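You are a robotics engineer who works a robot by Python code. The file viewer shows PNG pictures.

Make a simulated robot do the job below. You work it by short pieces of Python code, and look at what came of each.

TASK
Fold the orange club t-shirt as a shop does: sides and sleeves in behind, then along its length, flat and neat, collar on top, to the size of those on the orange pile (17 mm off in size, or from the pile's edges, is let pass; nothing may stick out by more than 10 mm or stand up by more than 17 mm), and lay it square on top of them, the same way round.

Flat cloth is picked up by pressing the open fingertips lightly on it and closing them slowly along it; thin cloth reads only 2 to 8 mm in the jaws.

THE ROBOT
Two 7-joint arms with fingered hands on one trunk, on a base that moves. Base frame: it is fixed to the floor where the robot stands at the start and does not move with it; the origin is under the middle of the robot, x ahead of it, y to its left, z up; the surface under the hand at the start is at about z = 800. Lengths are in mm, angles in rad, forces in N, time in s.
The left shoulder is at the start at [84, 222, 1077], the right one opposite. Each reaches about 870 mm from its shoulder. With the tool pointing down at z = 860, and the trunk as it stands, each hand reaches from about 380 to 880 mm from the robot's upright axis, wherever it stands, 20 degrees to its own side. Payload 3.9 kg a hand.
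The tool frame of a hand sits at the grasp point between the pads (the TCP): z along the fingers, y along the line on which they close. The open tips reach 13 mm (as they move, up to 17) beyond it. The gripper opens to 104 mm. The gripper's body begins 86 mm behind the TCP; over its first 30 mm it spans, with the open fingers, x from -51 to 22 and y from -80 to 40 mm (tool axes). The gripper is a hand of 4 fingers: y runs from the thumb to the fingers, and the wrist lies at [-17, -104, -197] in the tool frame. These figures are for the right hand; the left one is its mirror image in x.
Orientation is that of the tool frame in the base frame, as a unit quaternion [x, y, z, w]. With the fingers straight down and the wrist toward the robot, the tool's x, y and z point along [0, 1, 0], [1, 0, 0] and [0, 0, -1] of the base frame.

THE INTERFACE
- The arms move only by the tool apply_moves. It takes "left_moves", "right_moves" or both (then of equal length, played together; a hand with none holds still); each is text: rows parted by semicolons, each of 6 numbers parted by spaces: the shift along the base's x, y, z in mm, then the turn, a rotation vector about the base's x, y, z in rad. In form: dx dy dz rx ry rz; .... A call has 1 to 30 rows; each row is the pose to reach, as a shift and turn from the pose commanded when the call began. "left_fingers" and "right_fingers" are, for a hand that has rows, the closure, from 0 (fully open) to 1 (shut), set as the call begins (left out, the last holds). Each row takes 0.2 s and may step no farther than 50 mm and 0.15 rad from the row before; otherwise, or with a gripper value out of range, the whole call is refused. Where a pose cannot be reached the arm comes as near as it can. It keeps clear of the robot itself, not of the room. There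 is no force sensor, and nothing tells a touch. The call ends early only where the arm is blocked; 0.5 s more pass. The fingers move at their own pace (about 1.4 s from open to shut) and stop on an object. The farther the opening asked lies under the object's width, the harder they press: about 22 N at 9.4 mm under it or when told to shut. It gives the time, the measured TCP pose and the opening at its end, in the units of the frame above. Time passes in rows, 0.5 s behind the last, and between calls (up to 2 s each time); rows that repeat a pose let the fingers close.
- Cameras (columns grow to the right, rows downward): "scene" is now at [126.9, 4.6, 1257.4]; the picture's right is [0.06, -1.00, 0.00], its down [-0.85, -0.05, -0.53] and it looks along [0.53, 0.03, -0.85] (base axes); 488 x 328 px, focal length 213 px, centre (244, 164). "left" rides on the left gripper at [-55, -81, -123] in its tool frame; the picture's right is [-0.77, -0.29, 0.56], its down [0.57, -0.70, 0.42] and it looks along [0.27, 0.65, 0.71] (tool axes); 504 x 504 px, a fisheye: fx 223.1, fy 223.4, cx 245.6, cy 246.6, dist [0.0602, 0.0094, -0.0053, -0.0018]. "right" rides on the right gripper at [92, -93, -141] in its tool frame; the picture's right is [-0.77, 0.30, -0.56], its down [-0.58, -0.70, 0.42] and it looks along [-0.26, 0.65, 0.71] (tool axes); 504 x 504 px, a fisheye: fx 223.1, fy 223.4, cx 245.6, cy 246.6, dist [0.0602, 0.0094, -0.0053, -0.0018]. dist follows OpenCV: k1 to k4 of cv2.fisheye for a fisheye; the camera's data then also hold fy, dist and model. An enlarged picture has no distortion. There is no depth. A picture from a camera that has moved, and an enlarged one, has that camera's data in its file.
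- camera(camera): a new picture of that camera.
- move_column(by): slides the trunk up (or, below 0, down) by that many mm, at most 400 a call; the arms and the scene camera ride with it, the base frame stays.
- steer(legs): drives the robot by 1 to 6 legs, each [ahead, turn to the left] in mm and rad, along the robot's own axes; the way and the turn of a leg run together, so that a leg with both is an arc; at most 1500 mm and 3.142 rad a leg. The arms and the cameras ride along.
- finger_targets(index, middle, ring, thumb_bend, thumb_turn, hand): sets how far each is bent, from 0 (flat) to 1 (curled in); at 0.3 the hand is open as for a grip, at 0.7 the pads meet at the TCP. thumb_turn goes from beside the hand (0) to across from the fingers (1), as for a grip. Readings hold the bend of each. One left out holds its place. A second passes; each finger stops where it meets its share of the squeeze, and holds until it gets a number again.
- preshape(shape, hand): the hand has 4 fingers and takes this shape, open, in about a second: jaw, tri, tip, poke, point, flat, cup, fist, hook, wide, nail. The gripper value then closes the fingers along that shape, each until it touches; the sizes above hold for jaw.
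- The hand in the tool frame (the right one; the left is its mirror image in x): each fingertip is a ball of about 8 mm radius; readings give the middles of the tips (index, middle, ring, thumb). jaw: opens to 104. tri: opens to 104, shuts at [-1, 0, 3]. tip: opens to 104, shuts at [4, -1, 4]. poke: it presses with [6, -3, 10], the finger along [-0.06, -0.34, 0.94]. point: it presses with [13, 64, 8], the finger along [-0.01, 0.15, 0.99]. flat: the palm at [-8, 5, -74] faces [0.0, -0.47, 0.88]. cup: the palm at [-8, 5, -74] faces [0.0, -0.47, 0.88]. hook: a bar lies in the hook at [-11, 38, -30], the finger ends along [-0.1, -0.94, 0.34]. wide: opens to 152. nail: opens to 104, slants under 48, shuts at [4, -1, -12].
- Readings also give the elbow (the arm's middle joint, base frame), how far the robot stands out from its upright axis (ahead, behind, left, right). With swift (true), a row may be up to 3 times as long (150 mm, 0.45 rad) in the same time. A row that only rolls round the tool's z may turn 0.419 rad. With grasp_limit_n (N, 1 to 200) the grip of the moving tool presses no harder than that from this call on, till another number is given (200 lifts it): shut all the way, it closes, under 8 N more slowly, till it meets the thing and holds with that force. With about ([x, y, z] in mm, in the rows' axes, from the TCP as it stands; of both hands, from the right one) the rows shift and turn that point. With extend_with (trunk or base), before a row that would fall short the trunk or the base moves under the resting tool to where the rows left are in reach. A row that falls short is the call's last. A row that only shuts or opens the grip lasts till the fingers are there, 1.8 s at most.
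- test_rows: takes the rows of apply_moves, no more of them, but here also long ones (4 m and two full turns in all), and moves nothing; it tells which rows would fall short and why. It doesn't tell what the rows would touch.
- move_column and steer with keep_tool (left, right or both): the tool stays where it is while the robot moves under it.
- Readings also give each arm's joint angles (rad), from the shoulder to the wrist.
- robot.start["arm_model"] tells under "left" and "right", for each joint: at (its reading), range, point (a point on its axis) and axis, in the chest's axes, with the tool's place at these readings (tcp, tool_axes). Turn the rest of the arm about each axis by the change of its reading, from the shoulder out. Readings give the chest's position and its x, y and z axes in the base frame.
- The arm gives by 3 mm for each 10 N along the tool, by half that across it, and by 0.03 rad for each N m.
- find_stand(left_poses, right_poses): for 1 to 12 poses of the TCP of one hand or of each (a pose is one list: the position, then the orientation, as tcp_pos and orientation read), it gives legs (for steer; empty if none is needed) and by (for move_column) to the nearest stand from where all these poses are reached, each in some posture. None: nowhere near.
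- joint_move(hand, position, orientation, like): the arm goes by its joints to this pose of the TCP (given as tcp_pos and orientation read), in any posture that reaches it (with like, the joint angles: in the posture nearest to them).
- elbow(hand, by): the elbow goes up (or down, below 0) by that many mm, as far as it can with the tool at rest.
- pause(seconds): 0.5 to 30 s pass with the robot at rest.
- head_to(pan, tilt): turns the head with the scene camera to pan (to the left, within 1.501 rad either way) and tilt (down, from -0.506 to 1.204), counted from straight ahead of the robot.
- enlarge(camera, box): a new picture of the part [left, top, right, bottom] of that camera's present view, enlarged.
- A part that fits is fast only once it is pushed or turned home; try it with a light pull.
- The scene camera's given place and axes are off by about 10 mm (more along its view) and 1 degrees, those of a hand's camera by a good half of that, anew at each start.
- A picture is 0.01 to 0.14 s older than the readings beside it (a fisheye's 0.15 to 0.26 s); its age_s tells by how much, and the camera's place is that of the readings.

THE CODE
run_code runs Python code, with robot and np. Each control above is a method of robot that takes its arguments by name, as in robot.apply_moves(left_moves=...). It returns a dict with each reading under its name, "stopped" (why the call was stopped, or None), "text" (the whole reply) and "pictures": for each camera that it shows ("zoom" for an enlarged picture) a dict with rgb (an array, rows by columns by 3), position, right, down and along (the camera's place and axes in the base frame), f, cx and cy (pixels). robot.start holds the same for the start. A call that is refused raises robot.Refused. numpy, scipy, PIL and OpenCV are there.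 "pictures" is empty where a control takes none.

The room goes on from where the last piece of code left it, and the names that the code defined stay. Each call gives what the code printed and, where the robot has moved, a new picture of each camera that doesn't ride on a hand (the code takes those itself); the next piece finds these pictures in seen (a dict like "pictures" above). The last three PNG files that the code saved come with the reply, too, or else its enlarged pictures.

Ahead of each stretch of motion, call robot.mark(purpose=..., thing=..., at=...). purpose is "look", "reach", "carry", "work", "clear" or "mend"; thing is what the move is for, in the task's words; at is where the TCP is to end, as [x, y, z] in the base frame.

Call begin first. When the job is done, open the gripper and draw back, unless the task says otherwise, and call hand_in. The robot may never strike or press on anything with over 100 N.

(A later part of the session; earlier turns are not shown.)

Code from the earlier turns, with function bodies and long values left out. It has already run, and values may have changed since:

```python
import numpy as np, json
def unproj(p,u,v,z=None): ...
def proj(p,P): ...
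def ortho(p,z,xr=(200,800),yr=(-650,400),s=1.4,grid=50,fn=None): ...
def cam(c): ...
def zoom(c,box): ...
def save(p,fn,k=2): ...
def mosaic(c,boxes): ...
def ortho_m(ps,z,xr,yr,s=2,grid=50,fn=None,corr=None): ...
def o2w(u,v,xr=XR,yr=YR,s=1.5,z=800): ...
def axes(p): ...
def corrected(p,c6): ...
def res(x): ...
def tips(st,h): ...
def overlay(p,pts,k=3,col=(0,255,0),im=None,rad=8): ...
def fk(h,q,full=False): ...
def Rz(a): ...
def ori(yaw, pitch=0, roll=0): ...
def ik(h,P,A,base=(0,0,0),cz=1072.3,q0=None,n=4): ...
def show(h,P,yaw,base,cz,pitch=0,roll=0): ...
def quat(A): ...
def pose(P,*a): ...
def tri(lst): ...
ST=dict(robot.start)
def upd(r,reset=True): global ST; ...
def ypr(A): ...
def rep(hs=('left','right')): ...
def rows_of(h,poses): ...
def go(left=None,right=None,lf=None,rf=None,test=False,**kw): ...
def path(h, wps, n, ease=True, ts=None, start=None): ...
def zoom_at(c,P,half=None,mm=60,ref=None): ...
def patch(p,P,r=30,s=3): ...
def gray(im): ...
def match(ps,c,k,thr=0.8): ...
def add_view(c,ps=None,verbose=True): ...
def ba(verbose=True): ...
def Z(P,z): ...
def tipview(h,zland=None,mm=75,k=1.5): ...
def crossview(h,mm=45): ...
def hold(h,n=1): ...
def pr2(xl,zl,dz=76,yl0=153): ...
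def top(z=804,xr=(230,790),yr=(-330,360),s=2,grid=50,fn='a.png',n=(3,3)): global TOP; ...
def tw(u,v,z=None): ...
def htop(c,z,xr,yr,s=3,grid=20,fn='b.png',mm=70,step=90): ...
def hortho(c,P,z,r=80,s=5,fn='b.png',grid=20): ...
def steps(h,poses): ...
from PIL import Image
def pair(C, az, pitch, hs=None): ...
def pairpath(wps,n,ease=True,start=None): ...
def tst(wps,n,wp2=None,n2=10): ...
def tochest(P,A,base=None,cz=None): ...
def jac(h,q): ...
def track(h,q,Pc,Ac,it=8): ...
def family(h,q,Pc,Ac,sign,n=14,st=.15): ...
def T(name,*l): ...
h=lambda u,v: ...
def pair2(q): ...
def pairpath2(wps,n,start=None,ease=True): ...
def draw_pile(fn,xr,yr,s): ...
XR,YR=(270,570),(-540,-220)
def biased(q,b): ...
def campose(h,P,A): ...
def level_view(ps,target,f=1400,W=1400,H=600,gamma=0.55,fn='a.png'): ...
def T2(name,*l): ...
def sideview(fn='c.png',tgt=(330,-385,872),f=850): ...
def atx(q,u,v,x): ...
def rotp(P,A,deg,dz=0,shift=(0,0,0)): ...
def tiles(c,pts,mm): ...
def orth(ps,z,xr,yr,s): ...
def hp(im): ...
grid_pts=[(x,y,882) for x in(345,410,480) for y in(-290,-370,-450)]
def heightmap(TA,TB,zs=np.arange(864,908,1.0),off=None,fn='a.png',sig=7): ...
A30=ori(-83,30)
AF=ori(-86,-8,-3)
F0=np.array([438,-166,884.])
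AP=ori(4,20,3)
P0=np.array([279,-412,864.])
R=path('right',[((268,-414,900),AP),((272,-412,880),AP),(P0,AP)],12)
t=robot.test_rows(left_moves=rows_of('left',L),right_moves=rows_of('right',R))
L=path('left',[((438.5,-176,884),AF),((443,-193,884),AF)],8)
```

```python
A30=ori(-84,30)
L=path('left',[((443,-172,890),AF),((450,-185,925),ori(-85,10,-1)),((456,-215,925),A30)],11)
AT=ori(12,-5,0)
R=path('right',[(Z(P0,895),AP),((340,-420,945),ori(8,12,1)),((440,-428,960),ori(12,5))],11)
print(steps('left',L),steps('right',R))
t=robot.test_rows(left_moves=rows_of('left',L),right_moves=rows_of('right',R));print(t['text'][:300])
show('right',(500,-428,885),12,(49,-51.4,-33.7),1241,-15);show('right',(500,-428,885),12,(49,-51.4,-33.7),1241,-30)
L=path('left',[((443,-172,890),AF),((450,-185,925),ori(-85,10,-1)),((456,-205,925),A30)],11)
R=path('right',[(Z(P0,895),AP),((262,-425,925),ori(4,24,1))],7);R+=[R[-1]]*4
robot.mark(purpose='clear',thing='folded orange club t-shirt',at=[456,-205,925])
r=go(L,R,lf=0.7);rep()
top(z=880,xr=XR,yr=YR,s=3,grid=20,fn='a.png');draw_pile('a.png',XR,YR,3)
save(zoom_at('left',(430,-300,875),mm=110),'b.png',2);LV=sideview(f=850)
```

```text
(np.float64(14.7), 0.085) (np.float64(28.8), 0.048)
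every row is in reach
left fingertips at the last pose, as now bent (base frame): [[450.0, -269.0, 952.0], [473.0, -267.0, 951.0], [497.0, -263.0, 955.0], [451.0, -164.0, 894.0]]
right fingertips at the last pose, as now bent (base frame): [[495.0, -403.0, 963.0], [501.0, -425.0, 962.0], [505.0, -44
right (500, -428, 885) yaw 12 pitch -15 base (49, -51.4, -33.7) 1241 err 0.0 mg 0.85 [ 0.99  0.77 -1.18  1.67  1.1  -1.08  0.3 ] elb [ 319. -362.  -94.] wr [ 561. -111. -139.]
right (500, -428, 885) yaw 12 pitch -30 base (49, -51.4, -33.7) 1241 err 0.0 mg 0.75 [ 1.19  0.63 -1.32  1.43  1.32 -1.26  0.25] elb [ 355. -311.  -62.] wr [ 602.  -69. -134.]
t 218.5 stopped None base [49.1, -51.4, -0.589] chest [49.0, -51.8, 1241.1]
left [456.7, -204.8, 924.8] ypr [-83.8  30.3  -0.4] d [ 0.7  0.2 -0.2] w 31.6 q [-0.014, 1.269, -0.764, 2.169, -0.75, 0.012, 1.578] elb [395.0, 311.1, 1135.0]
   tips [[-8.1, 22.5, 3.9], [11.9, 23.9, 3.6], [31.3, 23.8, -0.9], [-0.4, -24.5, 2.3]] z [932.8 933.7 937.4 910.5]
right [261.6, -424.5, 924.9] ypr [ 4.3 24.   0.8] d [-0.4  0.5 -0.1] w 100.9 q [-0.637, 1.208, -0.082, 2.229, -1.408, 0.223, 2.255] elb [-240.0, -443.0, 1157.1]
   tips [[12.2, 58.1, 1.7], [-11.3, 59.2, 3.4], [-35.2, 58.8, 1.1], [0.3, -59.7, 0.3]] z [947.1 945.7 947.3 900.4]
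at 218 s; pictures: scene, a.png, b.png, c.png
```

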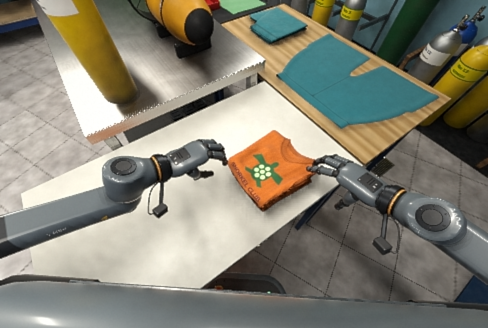

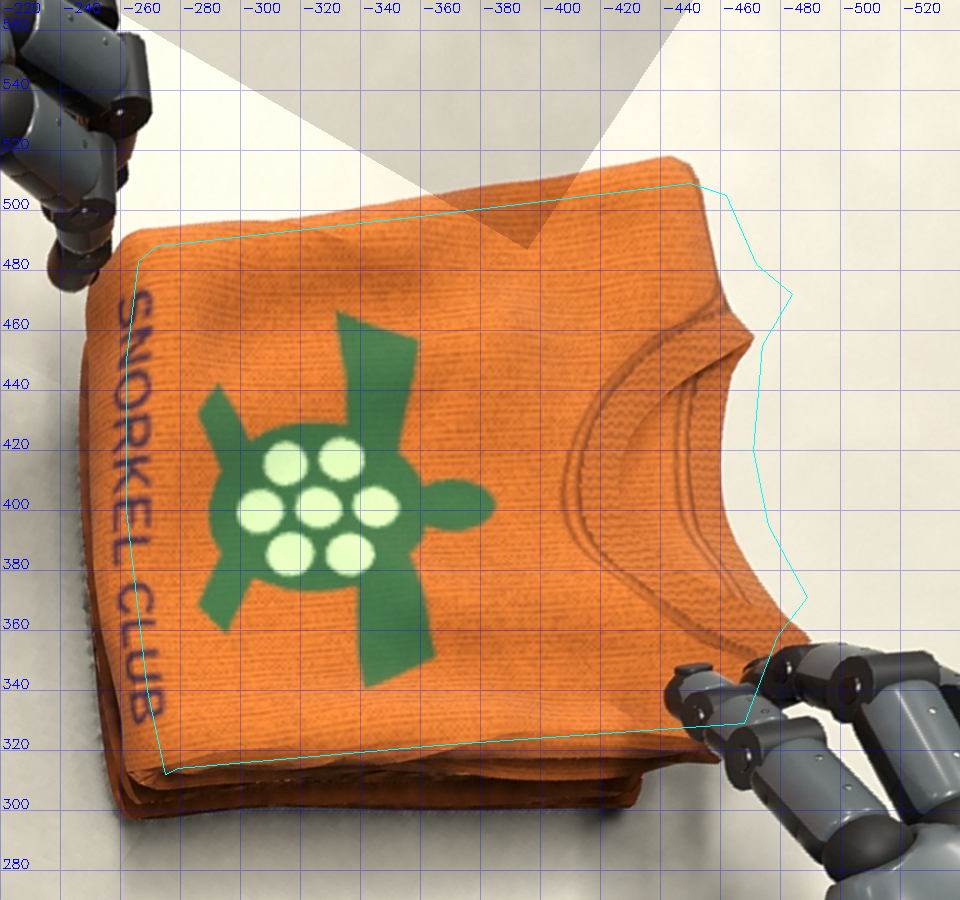

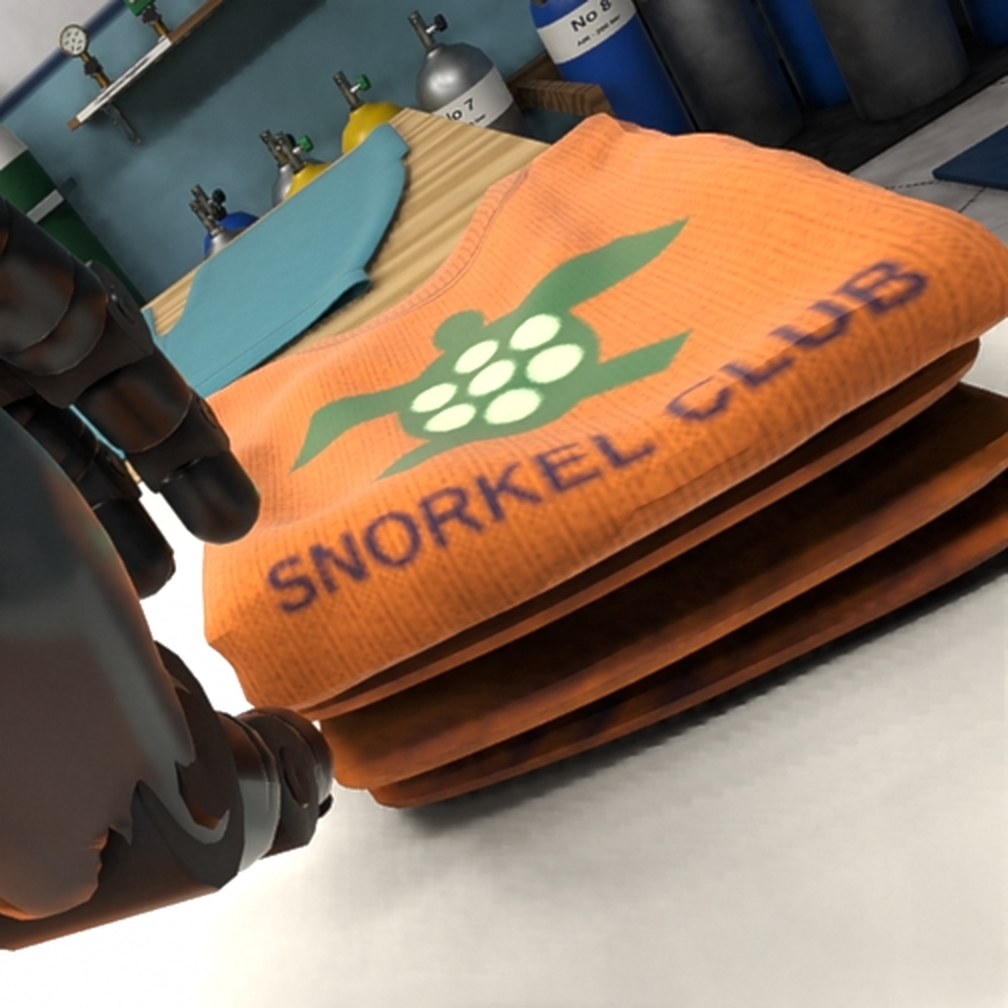

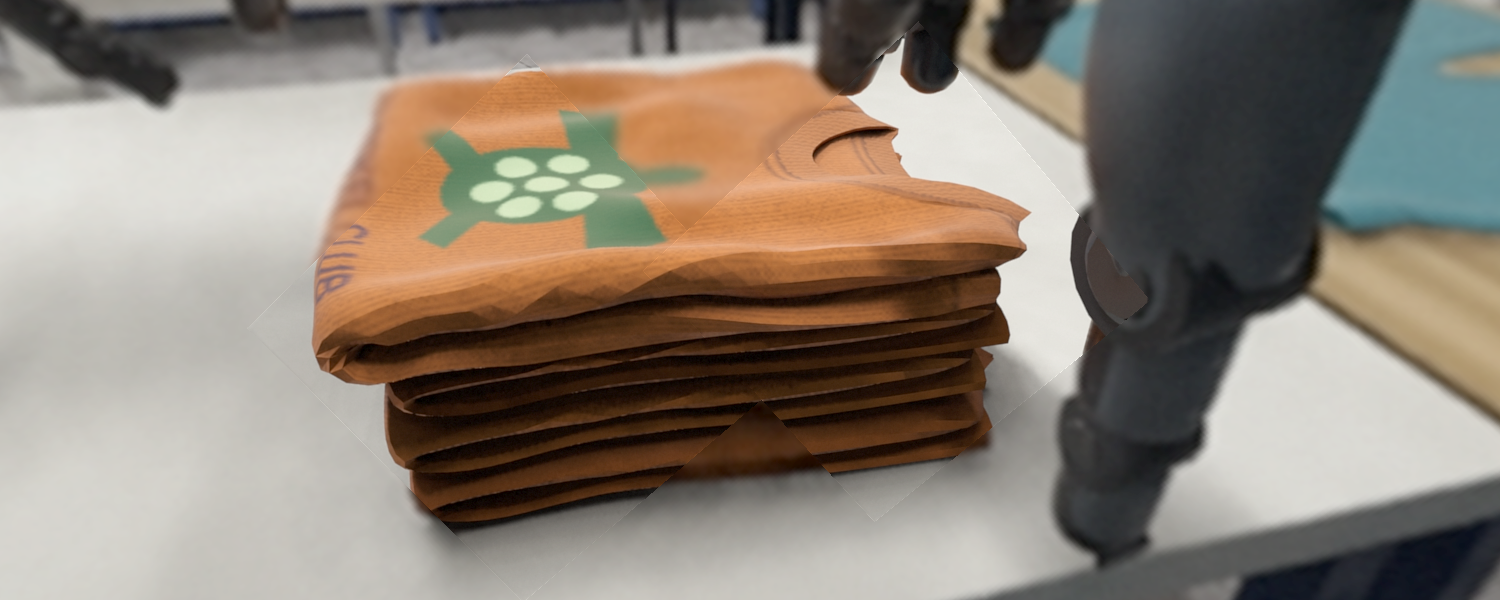

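```python
TS=tiles('scene',grid_pts,45);TL=tiles('left',grid_pts,50);TR=tiles('right',grid_pts,50)
print(TL[0]['position'].round(),TR[0]['position'].round())
Zm,ok=heightmap(TS[1:],TL[1:],fn='a.png')
Zm2,ok2=heightmap(TS[1:],TR[1:],fn='b.png')
LL=level_view(TL,(410,-300,878),f=1300,W=1400,H=700,gamma=.9,fn='c.png')
```

```text
[394. -89. 992.] [ 111. -347. 1016.]
offset px 0 0.45
z pct [867. 880. 884. 889. 901. 907.]
offset px -3 0.48
z pct [865. 879. 885. 890. 900. 905.]
at 218 s; pictures: a.png, b.png, c.png
```

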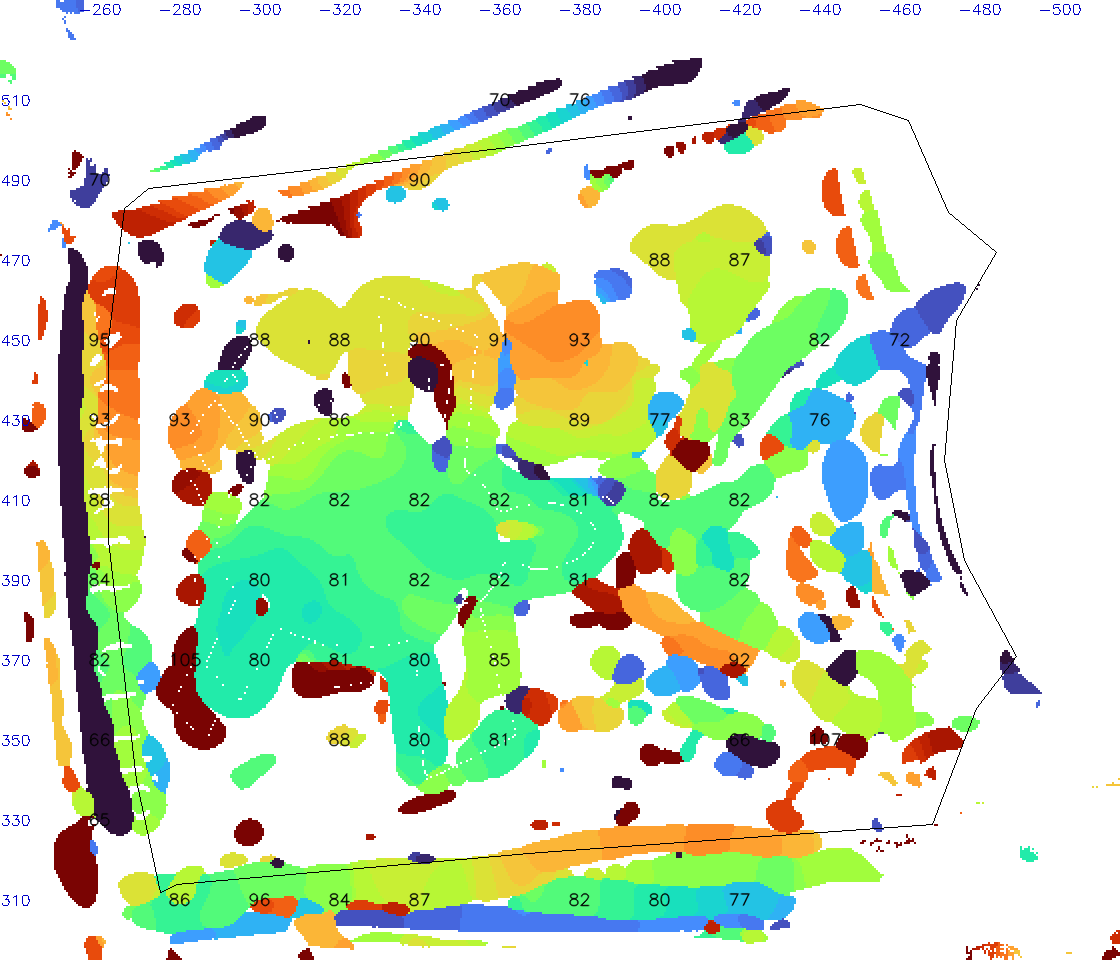

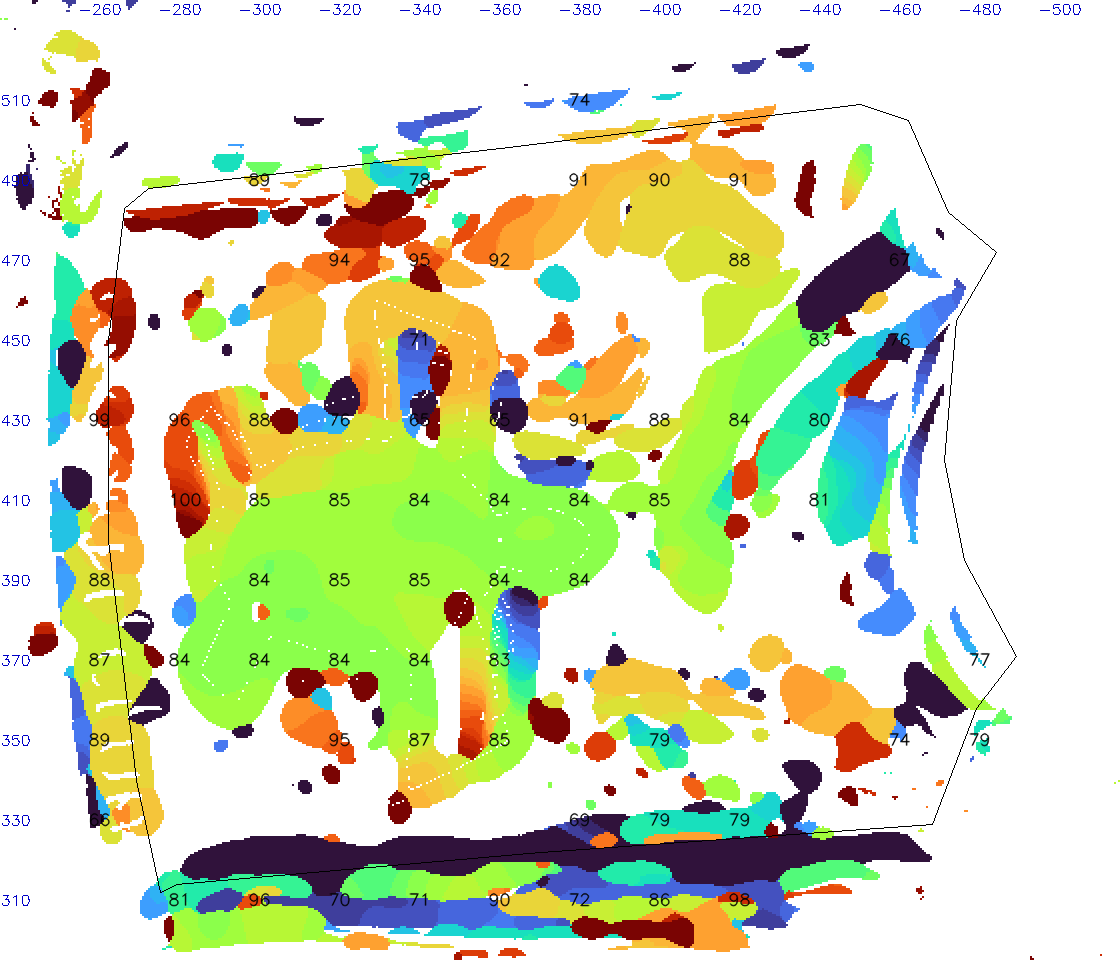

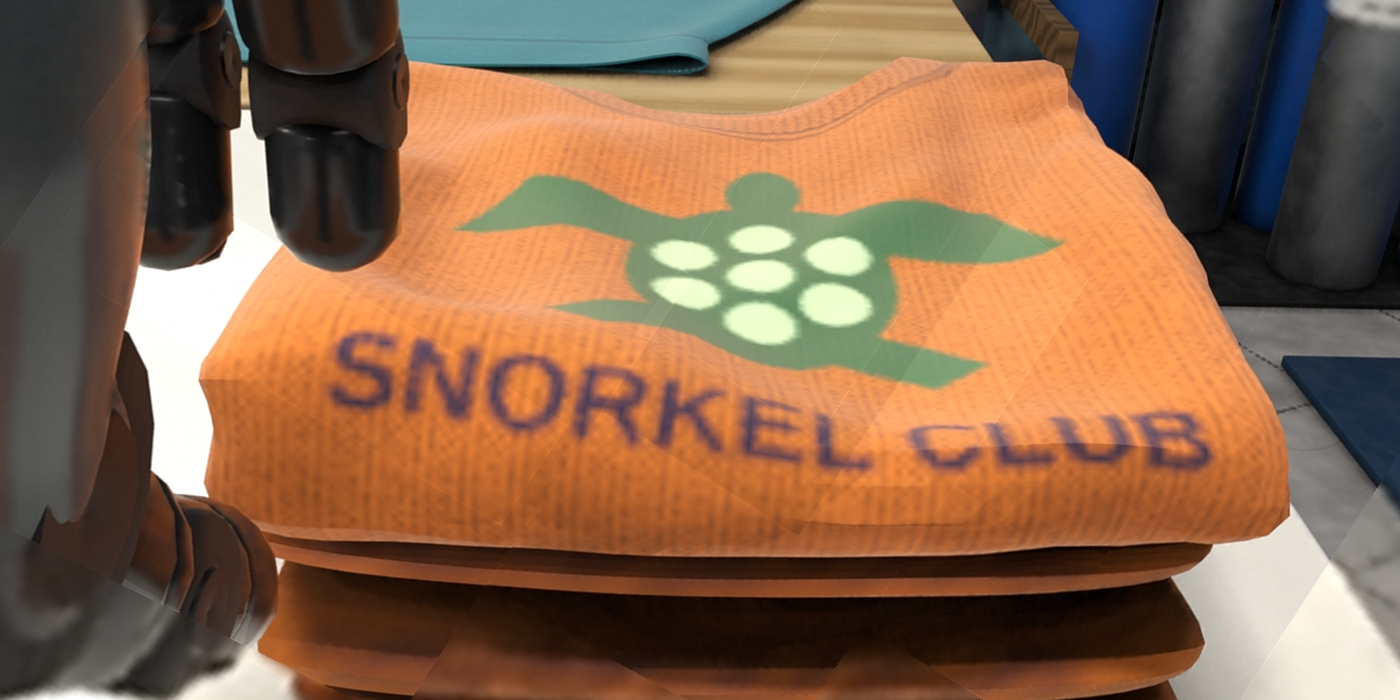

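```python
A30=ori(-87,32);G0=np.array([453,-259,886.])
L=path('left',[((454,-240,915),A30),((453,-254,897),A30),(G0,A30)],8)
robot.mark(purpose='mend',thing='far end of the t-shirt\'s fold edge (flatten it)',at=[453,-263,882.5])
r=go(L,None);rep(('left',));print(tips(ST,'left').round(1))
Image.fromarray(tipview('left',mm=50,k=2)).save('a.png');save(zoom_at('right',(455,-285,885),mm=60),'b.png',2)
```

```text
t 220.5 stopped None base [49.1, -51.4, -0.589] chest [48.9, -51.7, 1241.1]
left [453.5, -259.3, 886.0] ypr [-86.7  32.3  -0.1] d [ 0.5 -0.3  0. ] w 31.3 q [0.145, 1.045, -0.916, 1.972, -0.771, 0.033, 1.504] elb [406.1, 264.1, 1081.0]
   tips [[-8.1, 22.5, 3.9], [11.9, 23.9, 3.6], [31.3, 23.8, -0.9], [-0.4, -24.5, 2.3]] z [894.7 895.7 899.4 871. ]
[[ 446.6 -280.8  894.7]
 [ 466.6 -280.7  895.7]
 [ 485.9 -277.2  899.4]
 [ 452.  -239.9  871. ]]
at 220 s; pictures: scene, a.png, b.png
```

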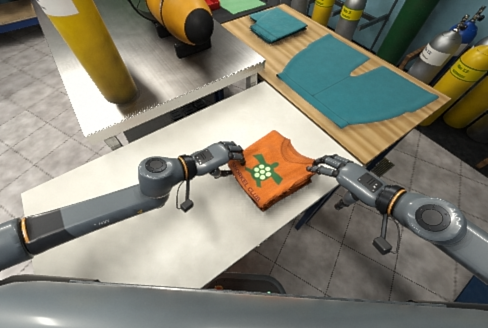

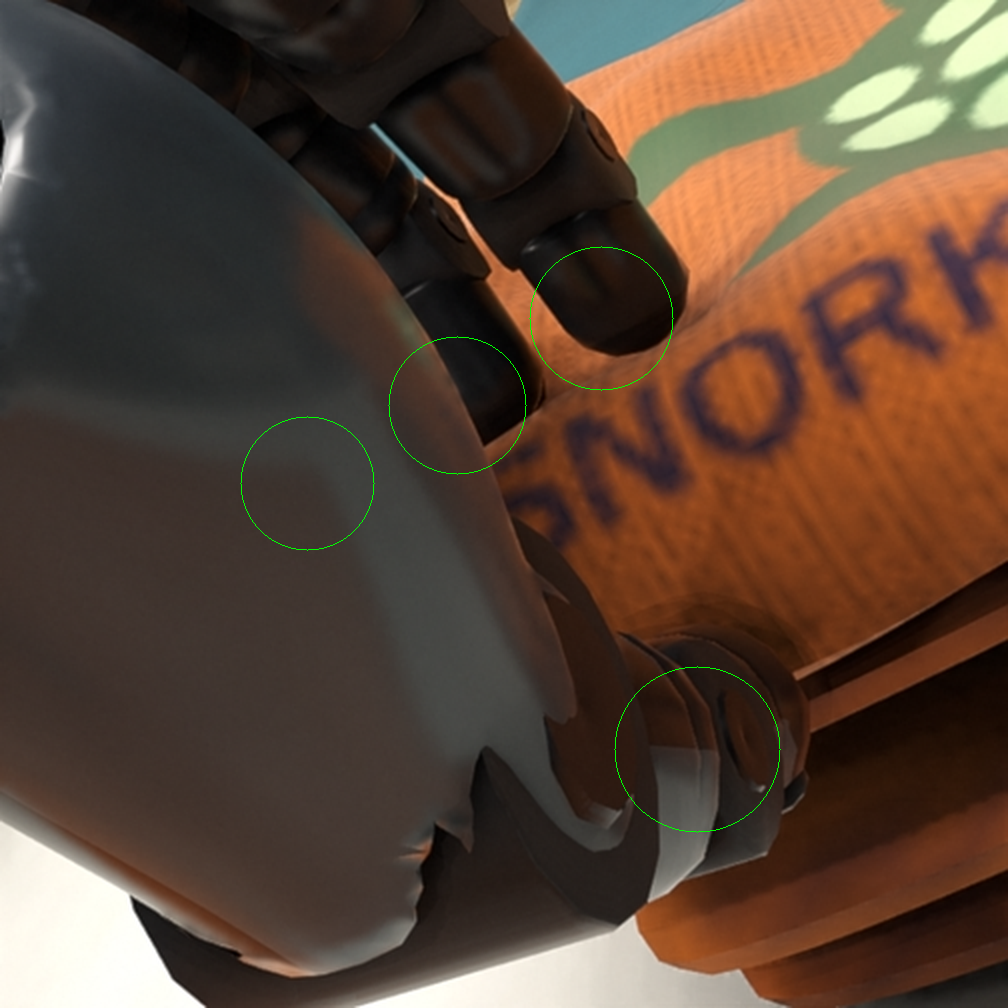

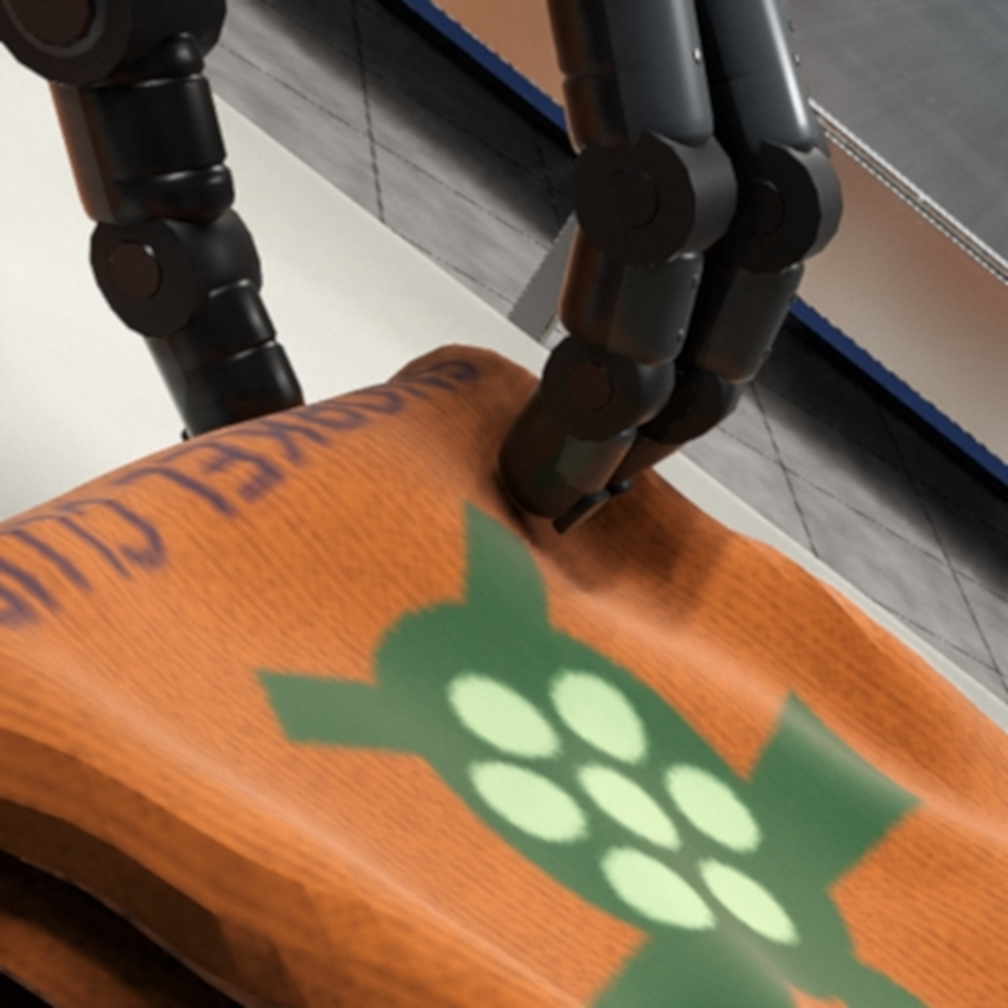

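```python
A52=ori(-87,52)
L=path('left',[((453,-253.3,892),A52)],4,ease=False)
L2=[(np.array(P,float),A52) for P in((453,-255.5,890),(453,-258.5,887.5),(453,-261,886),(453,-262.5,885.3),(453,-263,885),(453,-263,885),(453,-263,885))]
print(steps('left',L+L2))
t=robot.test_rows(left_moves=rows_of('left',L+L2));print(t['text'][:300])
if 'every row' in t['text']:
    r=go(L,None);r=go(L2,None,lf=1,grasp_limit_n=7);rep(('left',));print(tips(ST,'left').round(1))
    top(z=882,xr=XR,yr=YR,s=3,grid=20,fn='a.png');draw_pile('a.png',XR,YR,3)
    save(zoom_at('right',(455,-310,885),mm=80),'b.png',2);save(zoom_at('left',(430,-275,878),mm=80),'c.png',2)
```

```text
(np.float64(3.9), 0.087)
every row is in reach
left fingertips at the last pose, as now bent (base frame): [[445.0, -281.0, 901.0], [465.0, -280.0, 901.0], [486.0, -276.0, 904.0], [453.0, -251.0, 864.0]]
t 224.3 stopped None base [49.1, -51.4, -0.589] chest [48.7, -51.6, 1241.1]
left [452.8, -263.5, 885.3] ypr [-86.5  52.1  -0. ] d [-0.2 -0.5  0.3] w 0.0 q [-0.237, 0.545, -0.524, 1.785, -0.716, 0.485, 1.004] elb [266.1, 235.1, 989.0]
   tips [[-6.8, 5.4, 4.9], [11.6, 5.3, 5.4], [29.7, 1.3, -0.3], [0.6, -12.8, 4.4]] z [886.6 886.2 886.5 872.5]
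[[ 446.4 -271.1  886.6]
 [ 464.8 -270.3  886.2]
 [ 482.5 -262.3  886.5]
 [ 453.1 -259.1  872.5]]
at 224 s; pictures: scene, a.png, b.png, c.png
```

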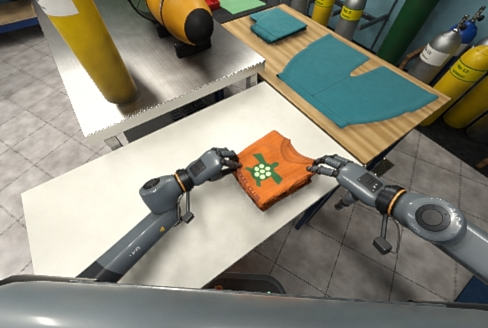

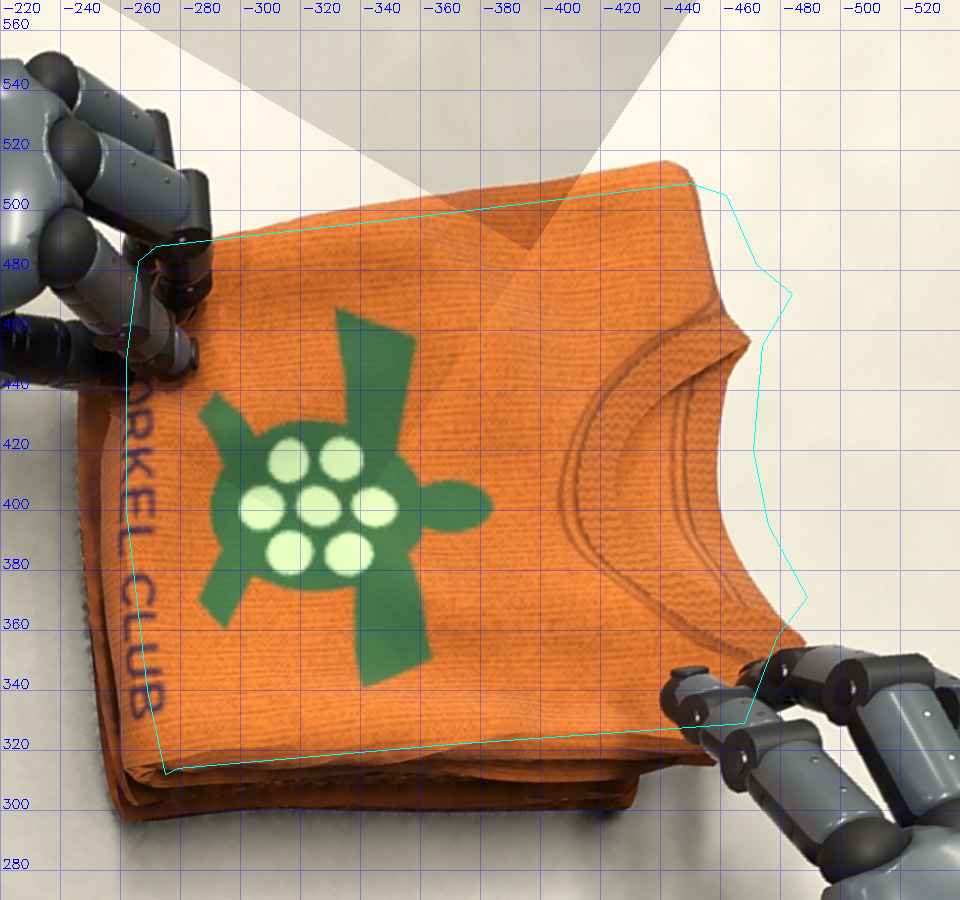

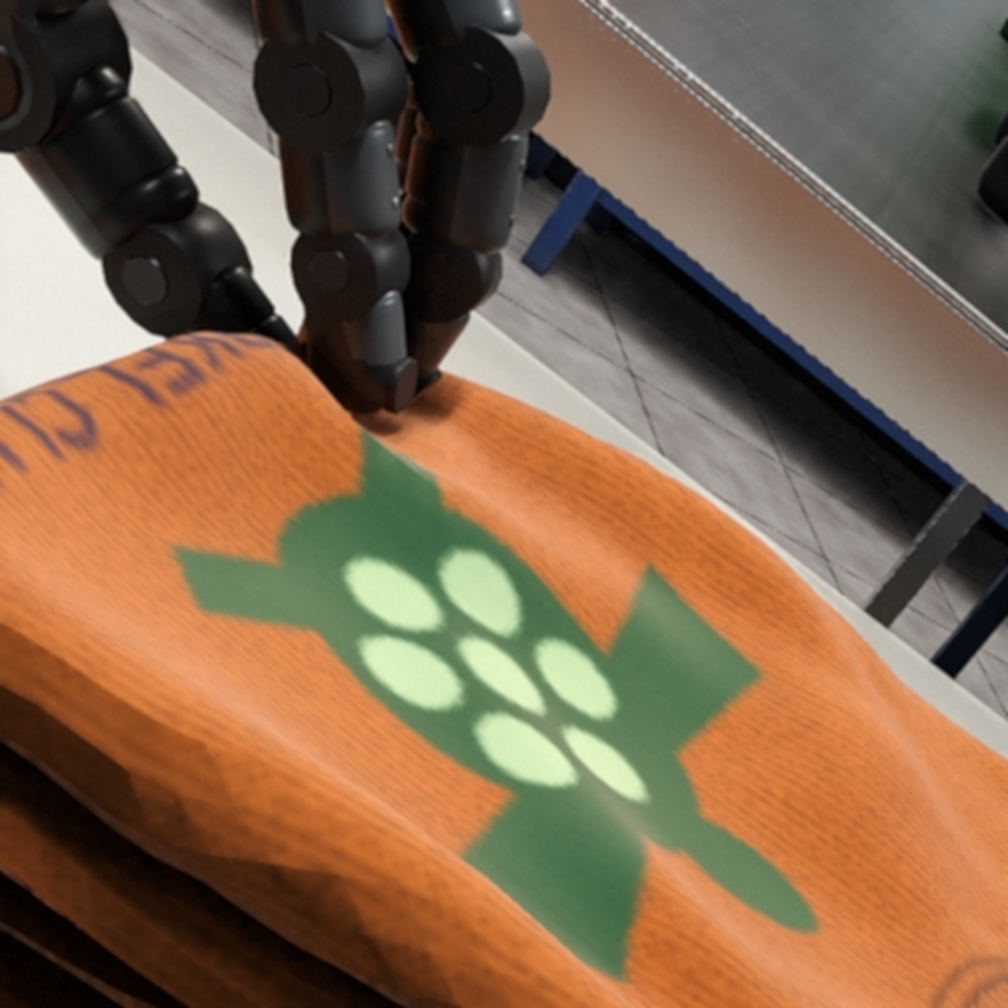

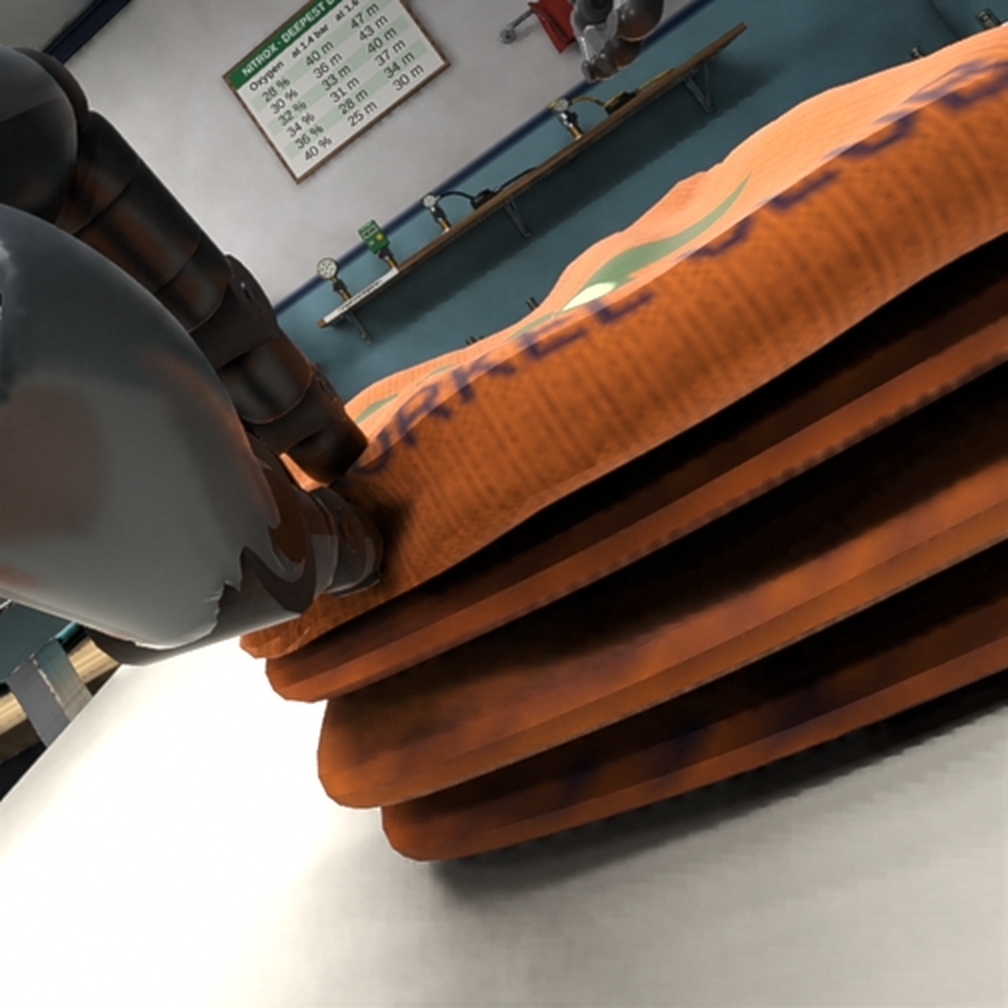

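```python
TL=tiles('left',[(x,-275,878) for x in (340,400,460)],45)
c=TL[0]['position'];print(c.round(1))
LL=level_view(TL,(400,-300,c[2]),f=1100,W=1500,H=700,gamma=.8,fn='a.png')
LV=sideview(fn='b.png',tgt=(420,-360,880),f=1300)
```

```text
[ 397.2 -132.6  901.8]
at 224 s; pictures: a.png, b.png
```

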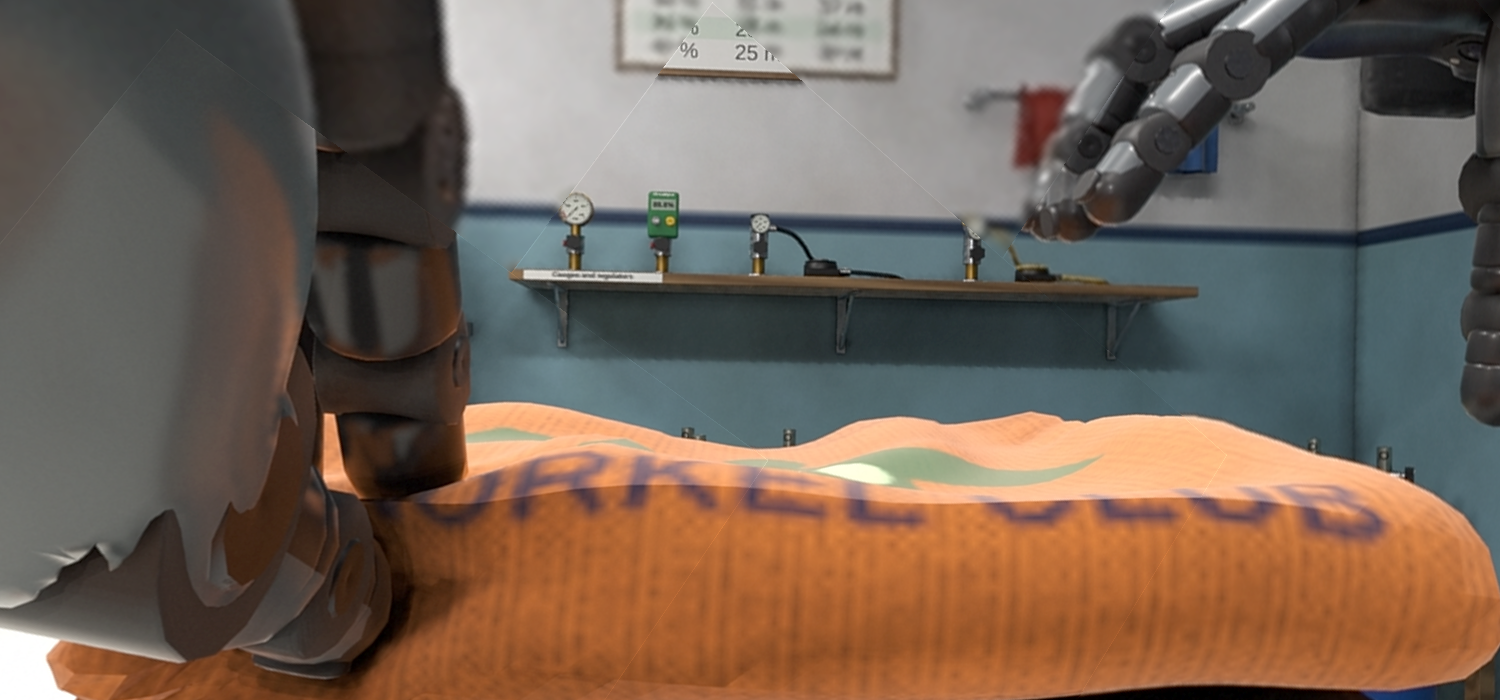

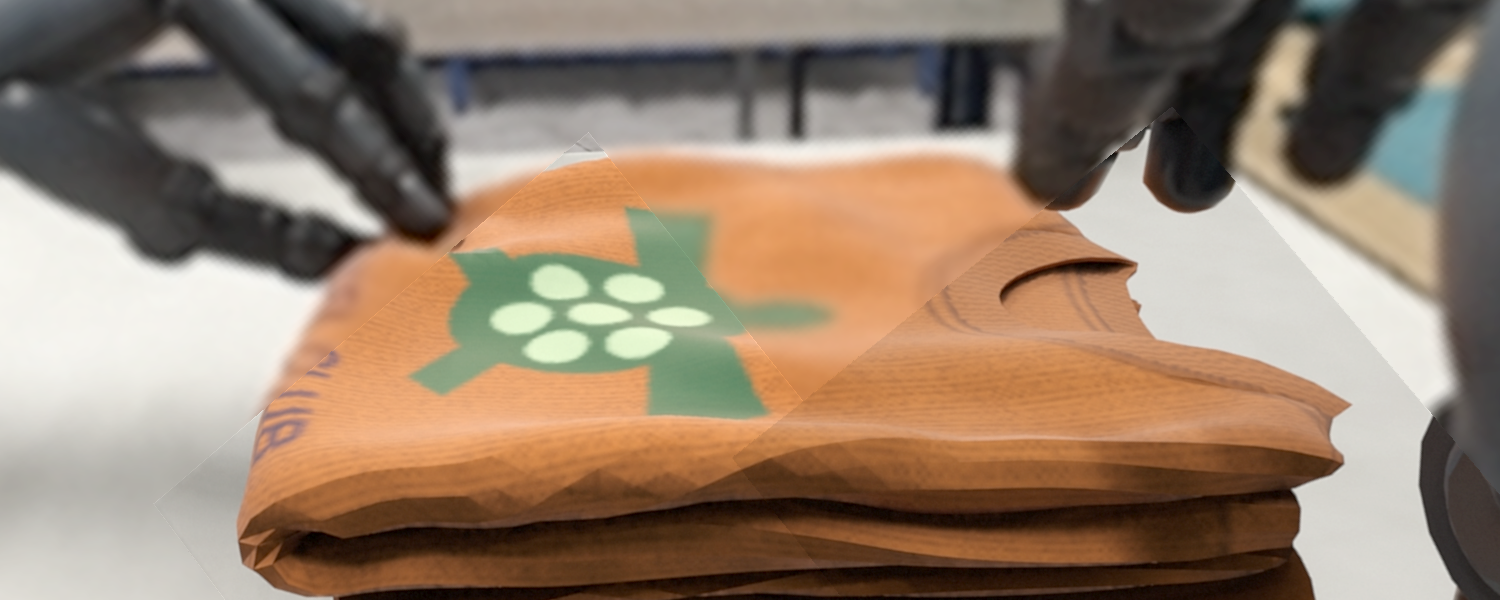

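```python
L=[(np.array(P,float),A52) for P in((453,-264.5,885.8),(453.2,-267,886.3),(453.4,-269,886.5),(453.5,-270,886.5))]
robot.mark(purpose='mend',thing='far side of the t-shirt (slide it back flush)',at=[453.5,-270,886.5])
r=go(L,None,grasp_limit_n=12);rep(('left',))
top(z=882,xr=XR,yr=YR,s=3,grid=20,fn='a.png');draw_pile('a.png',XR,YR,3)
LV=sideview(fn='b.png',tgt=(420,-360,880),f=1300)
```

```text
t 225.7 stopped None base [49.1, -51.4, -0.589] chest [48.9, -51.7, 1241.1]
left [453.7, -270.5, 886.8] ypr [-86.6  52.4  -0.4] d [ 0.2 -0.5  0.3] w 0.0 q [-0.216, 0.539, -0.534, 1.775, -0.714, 0.48, 1.011] elb [271.1, 231.0, 986.9]
   tips [[-7.1, 6.2, 4.8], [11.6, 5.3, 5.4], [29.7, 1.3, -0.3], [0.0, -12.0, 3.8]] z [888.8 887.7 887.9 875. ]
at 226 s; pictures: scene, a.png, b.png
```

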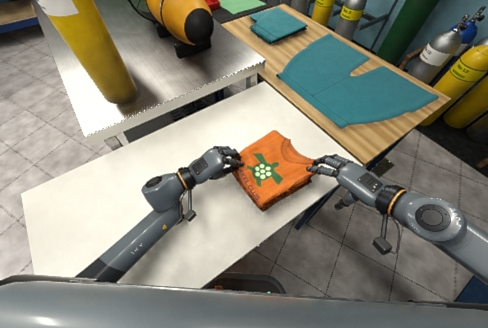

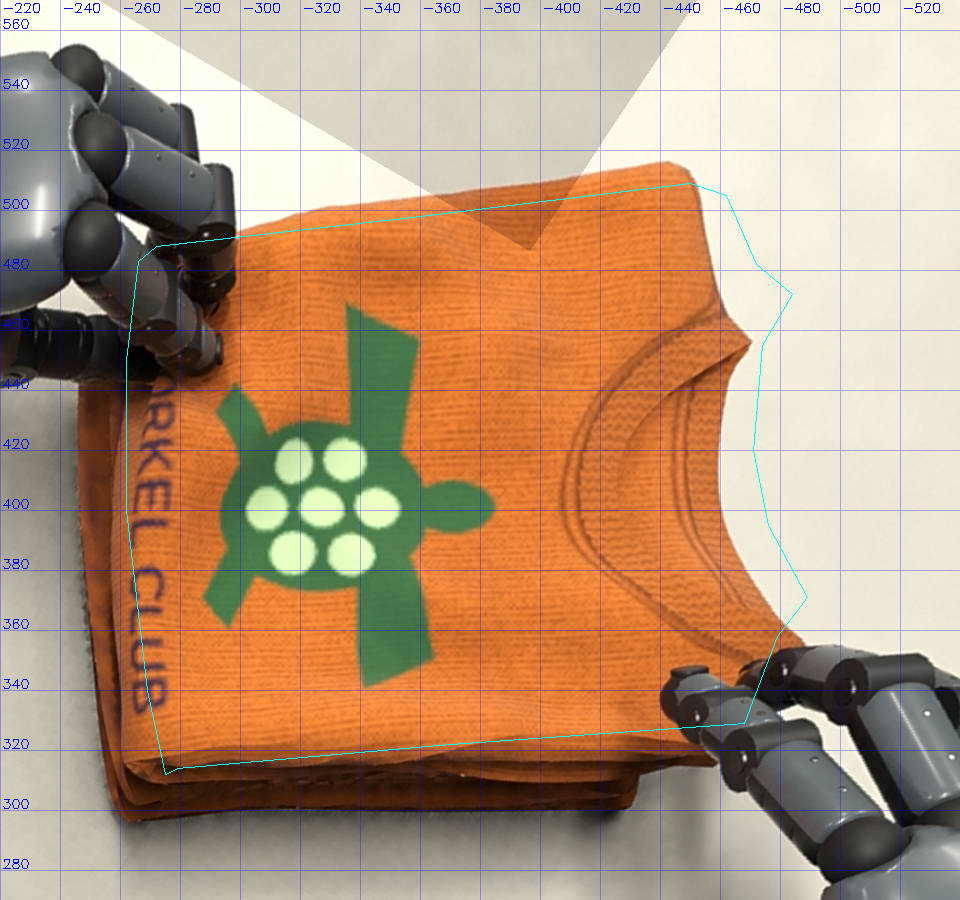

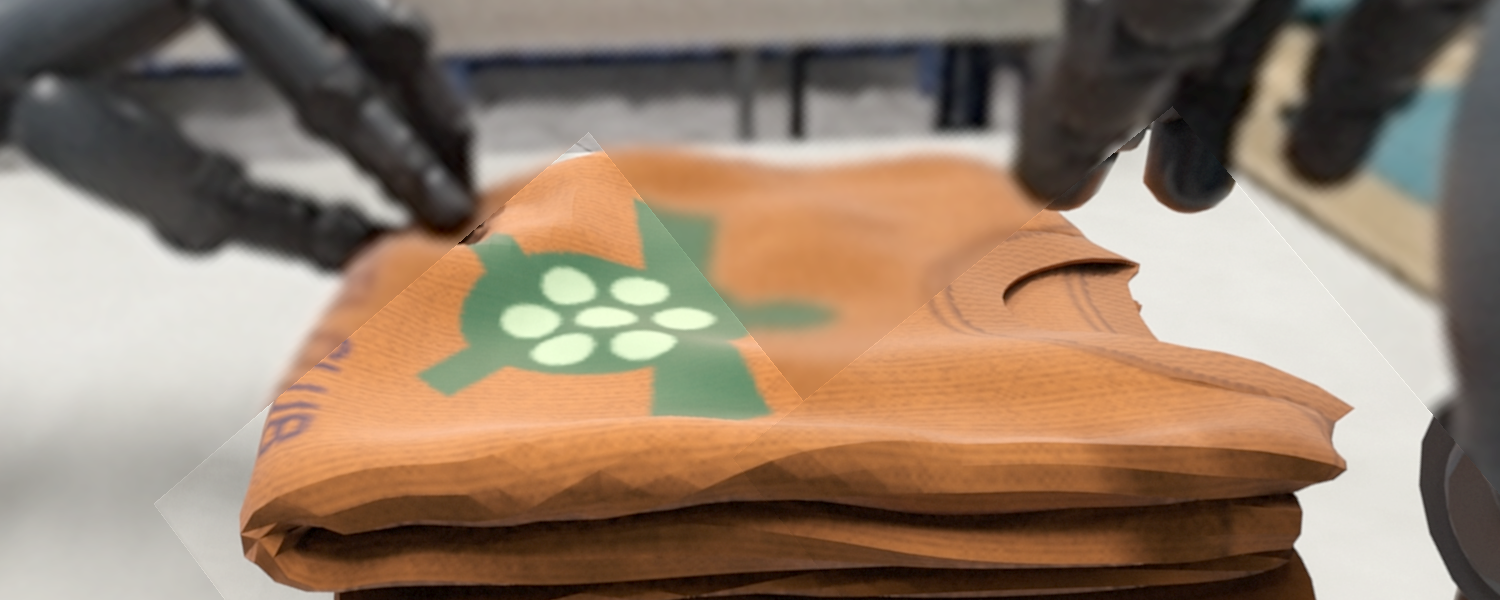

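```python
AS=ori(50,-10,-1)
off=np.array([[12,58.5,2],[-11,60,4],[-35,59.5,0.5],[0,-60,0.5]])@AS.T;print(off.round(1))
S0=np.array([452,-309,884.5])-off[0];print(S0,(S0+off).round(1))
R=path('right',[((345,-400,950),ori(25,8)),(S0+[0,-8,40],AS),(S0+[0,-1,14],AS)],14)
L=hold('left',9)+path('left',[((453.3,-266,886),A52)],5)
R2=path('right',[(S0,AS),(S0+[1,-25,-.5],AS),(S0+[2,-100,-.5],AS),(S0+[2,-112,10],AS),(S0+[0,-115,40],AS)],16,start=R[-1])
print(steps('right',R+R2))
t=robot.test_rows(left_moves=rows_of('left',L+[L[-1]]*16),right_moves=rows_of('right',R+R2));print(t['text'][:300])
if 'every row' in t['text']:
    robot.mark(purpose='mend',thing='hump on the far side of the t-shirt (smooth it out)',at=[float(v) for v in S0+[2,-100,0]])
    r=go(L,R);rep();print(tips(ST,'right').round(1))
    save(zoom_at('scene',(450,-320,890),mm=90),'a.png',2);save(zoom_at('right',(460,-300,895),mm=70),'b.png',2)
```

```text
[[ 27.6  51.5 -12.3]
 [ 46.   37.6 -14.2]
 [ 64.5  22.4 -10.2]
 [-38.  -45.3   9.9]]
[ 424.37917467 -360.52875817  896.8339811 ] [[ 452.  -309.   884.5]
 [ 470.4 -322.9  882.7]
 [ 488.9 -338.1  886.6]
 [ 386.3 -405.9  906.8]]
(np.float64(19.7), 0.093)
every row is in reach
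left fingertips at the last pose, as now bent (base frame): [[447.0, -274.0, 888.0], [465.0, -273.0, 888.0], [483.0, -265.0, 887.0], [453.0, -262.0, 874.0]]
right fingertips at the last pose, as now bent (base frame): [[452.0, -423.0, 925.0], [469.0, -438.0, 923.0], [488.0, -45
t 228.8 stopped None base [49.1, -51.4, -0.589] chest [48.9, -51.6, 1241.5]
left [452.7, -267.2, 886.2] ypr [-86.5  52.4  -0.3] d [-0.6 -1.2  0.2] w 0.0 q [-0.227, 0.541, -0.529, 1.778, -0.712, 0.487, 1.005] elb [267.7, 232.9, 988.1]
   tips [[-7.1, 6.2, 4.8], [11.6, 5.3, 5.4], [29.7, 1.3, -0.3], [0.0, -12.0, 3.8]] z [888.2 887.1 887.3 874.4]
right [424.7, -361.1, 910.4] ypr [50.2 -9.7 -1.1] d [ 0.3  0.4 -0.4] w 100.9 q [0.771, 0.827, -0.874, 1.644, -1.745, 1.187, 2.436] elb [66.0, -534.1, 1118.0]
   tips [[12.2, 58.1, 1.7], [-11.3, 59.2, 3.4], [-35.2, 58.8, 1.1], [0.3, -59.7, 0.3]] z [898.7 897.2 900.  920.2]
[[ 451.8 -309.6  898.7]
 [ 470.4 -323.9  897.2]
 [ 488.8 -339.1  900. ]
 [ 386.8 -406.2  920.2]]
at 229 s; pictures: scene, a.png, b.png
```

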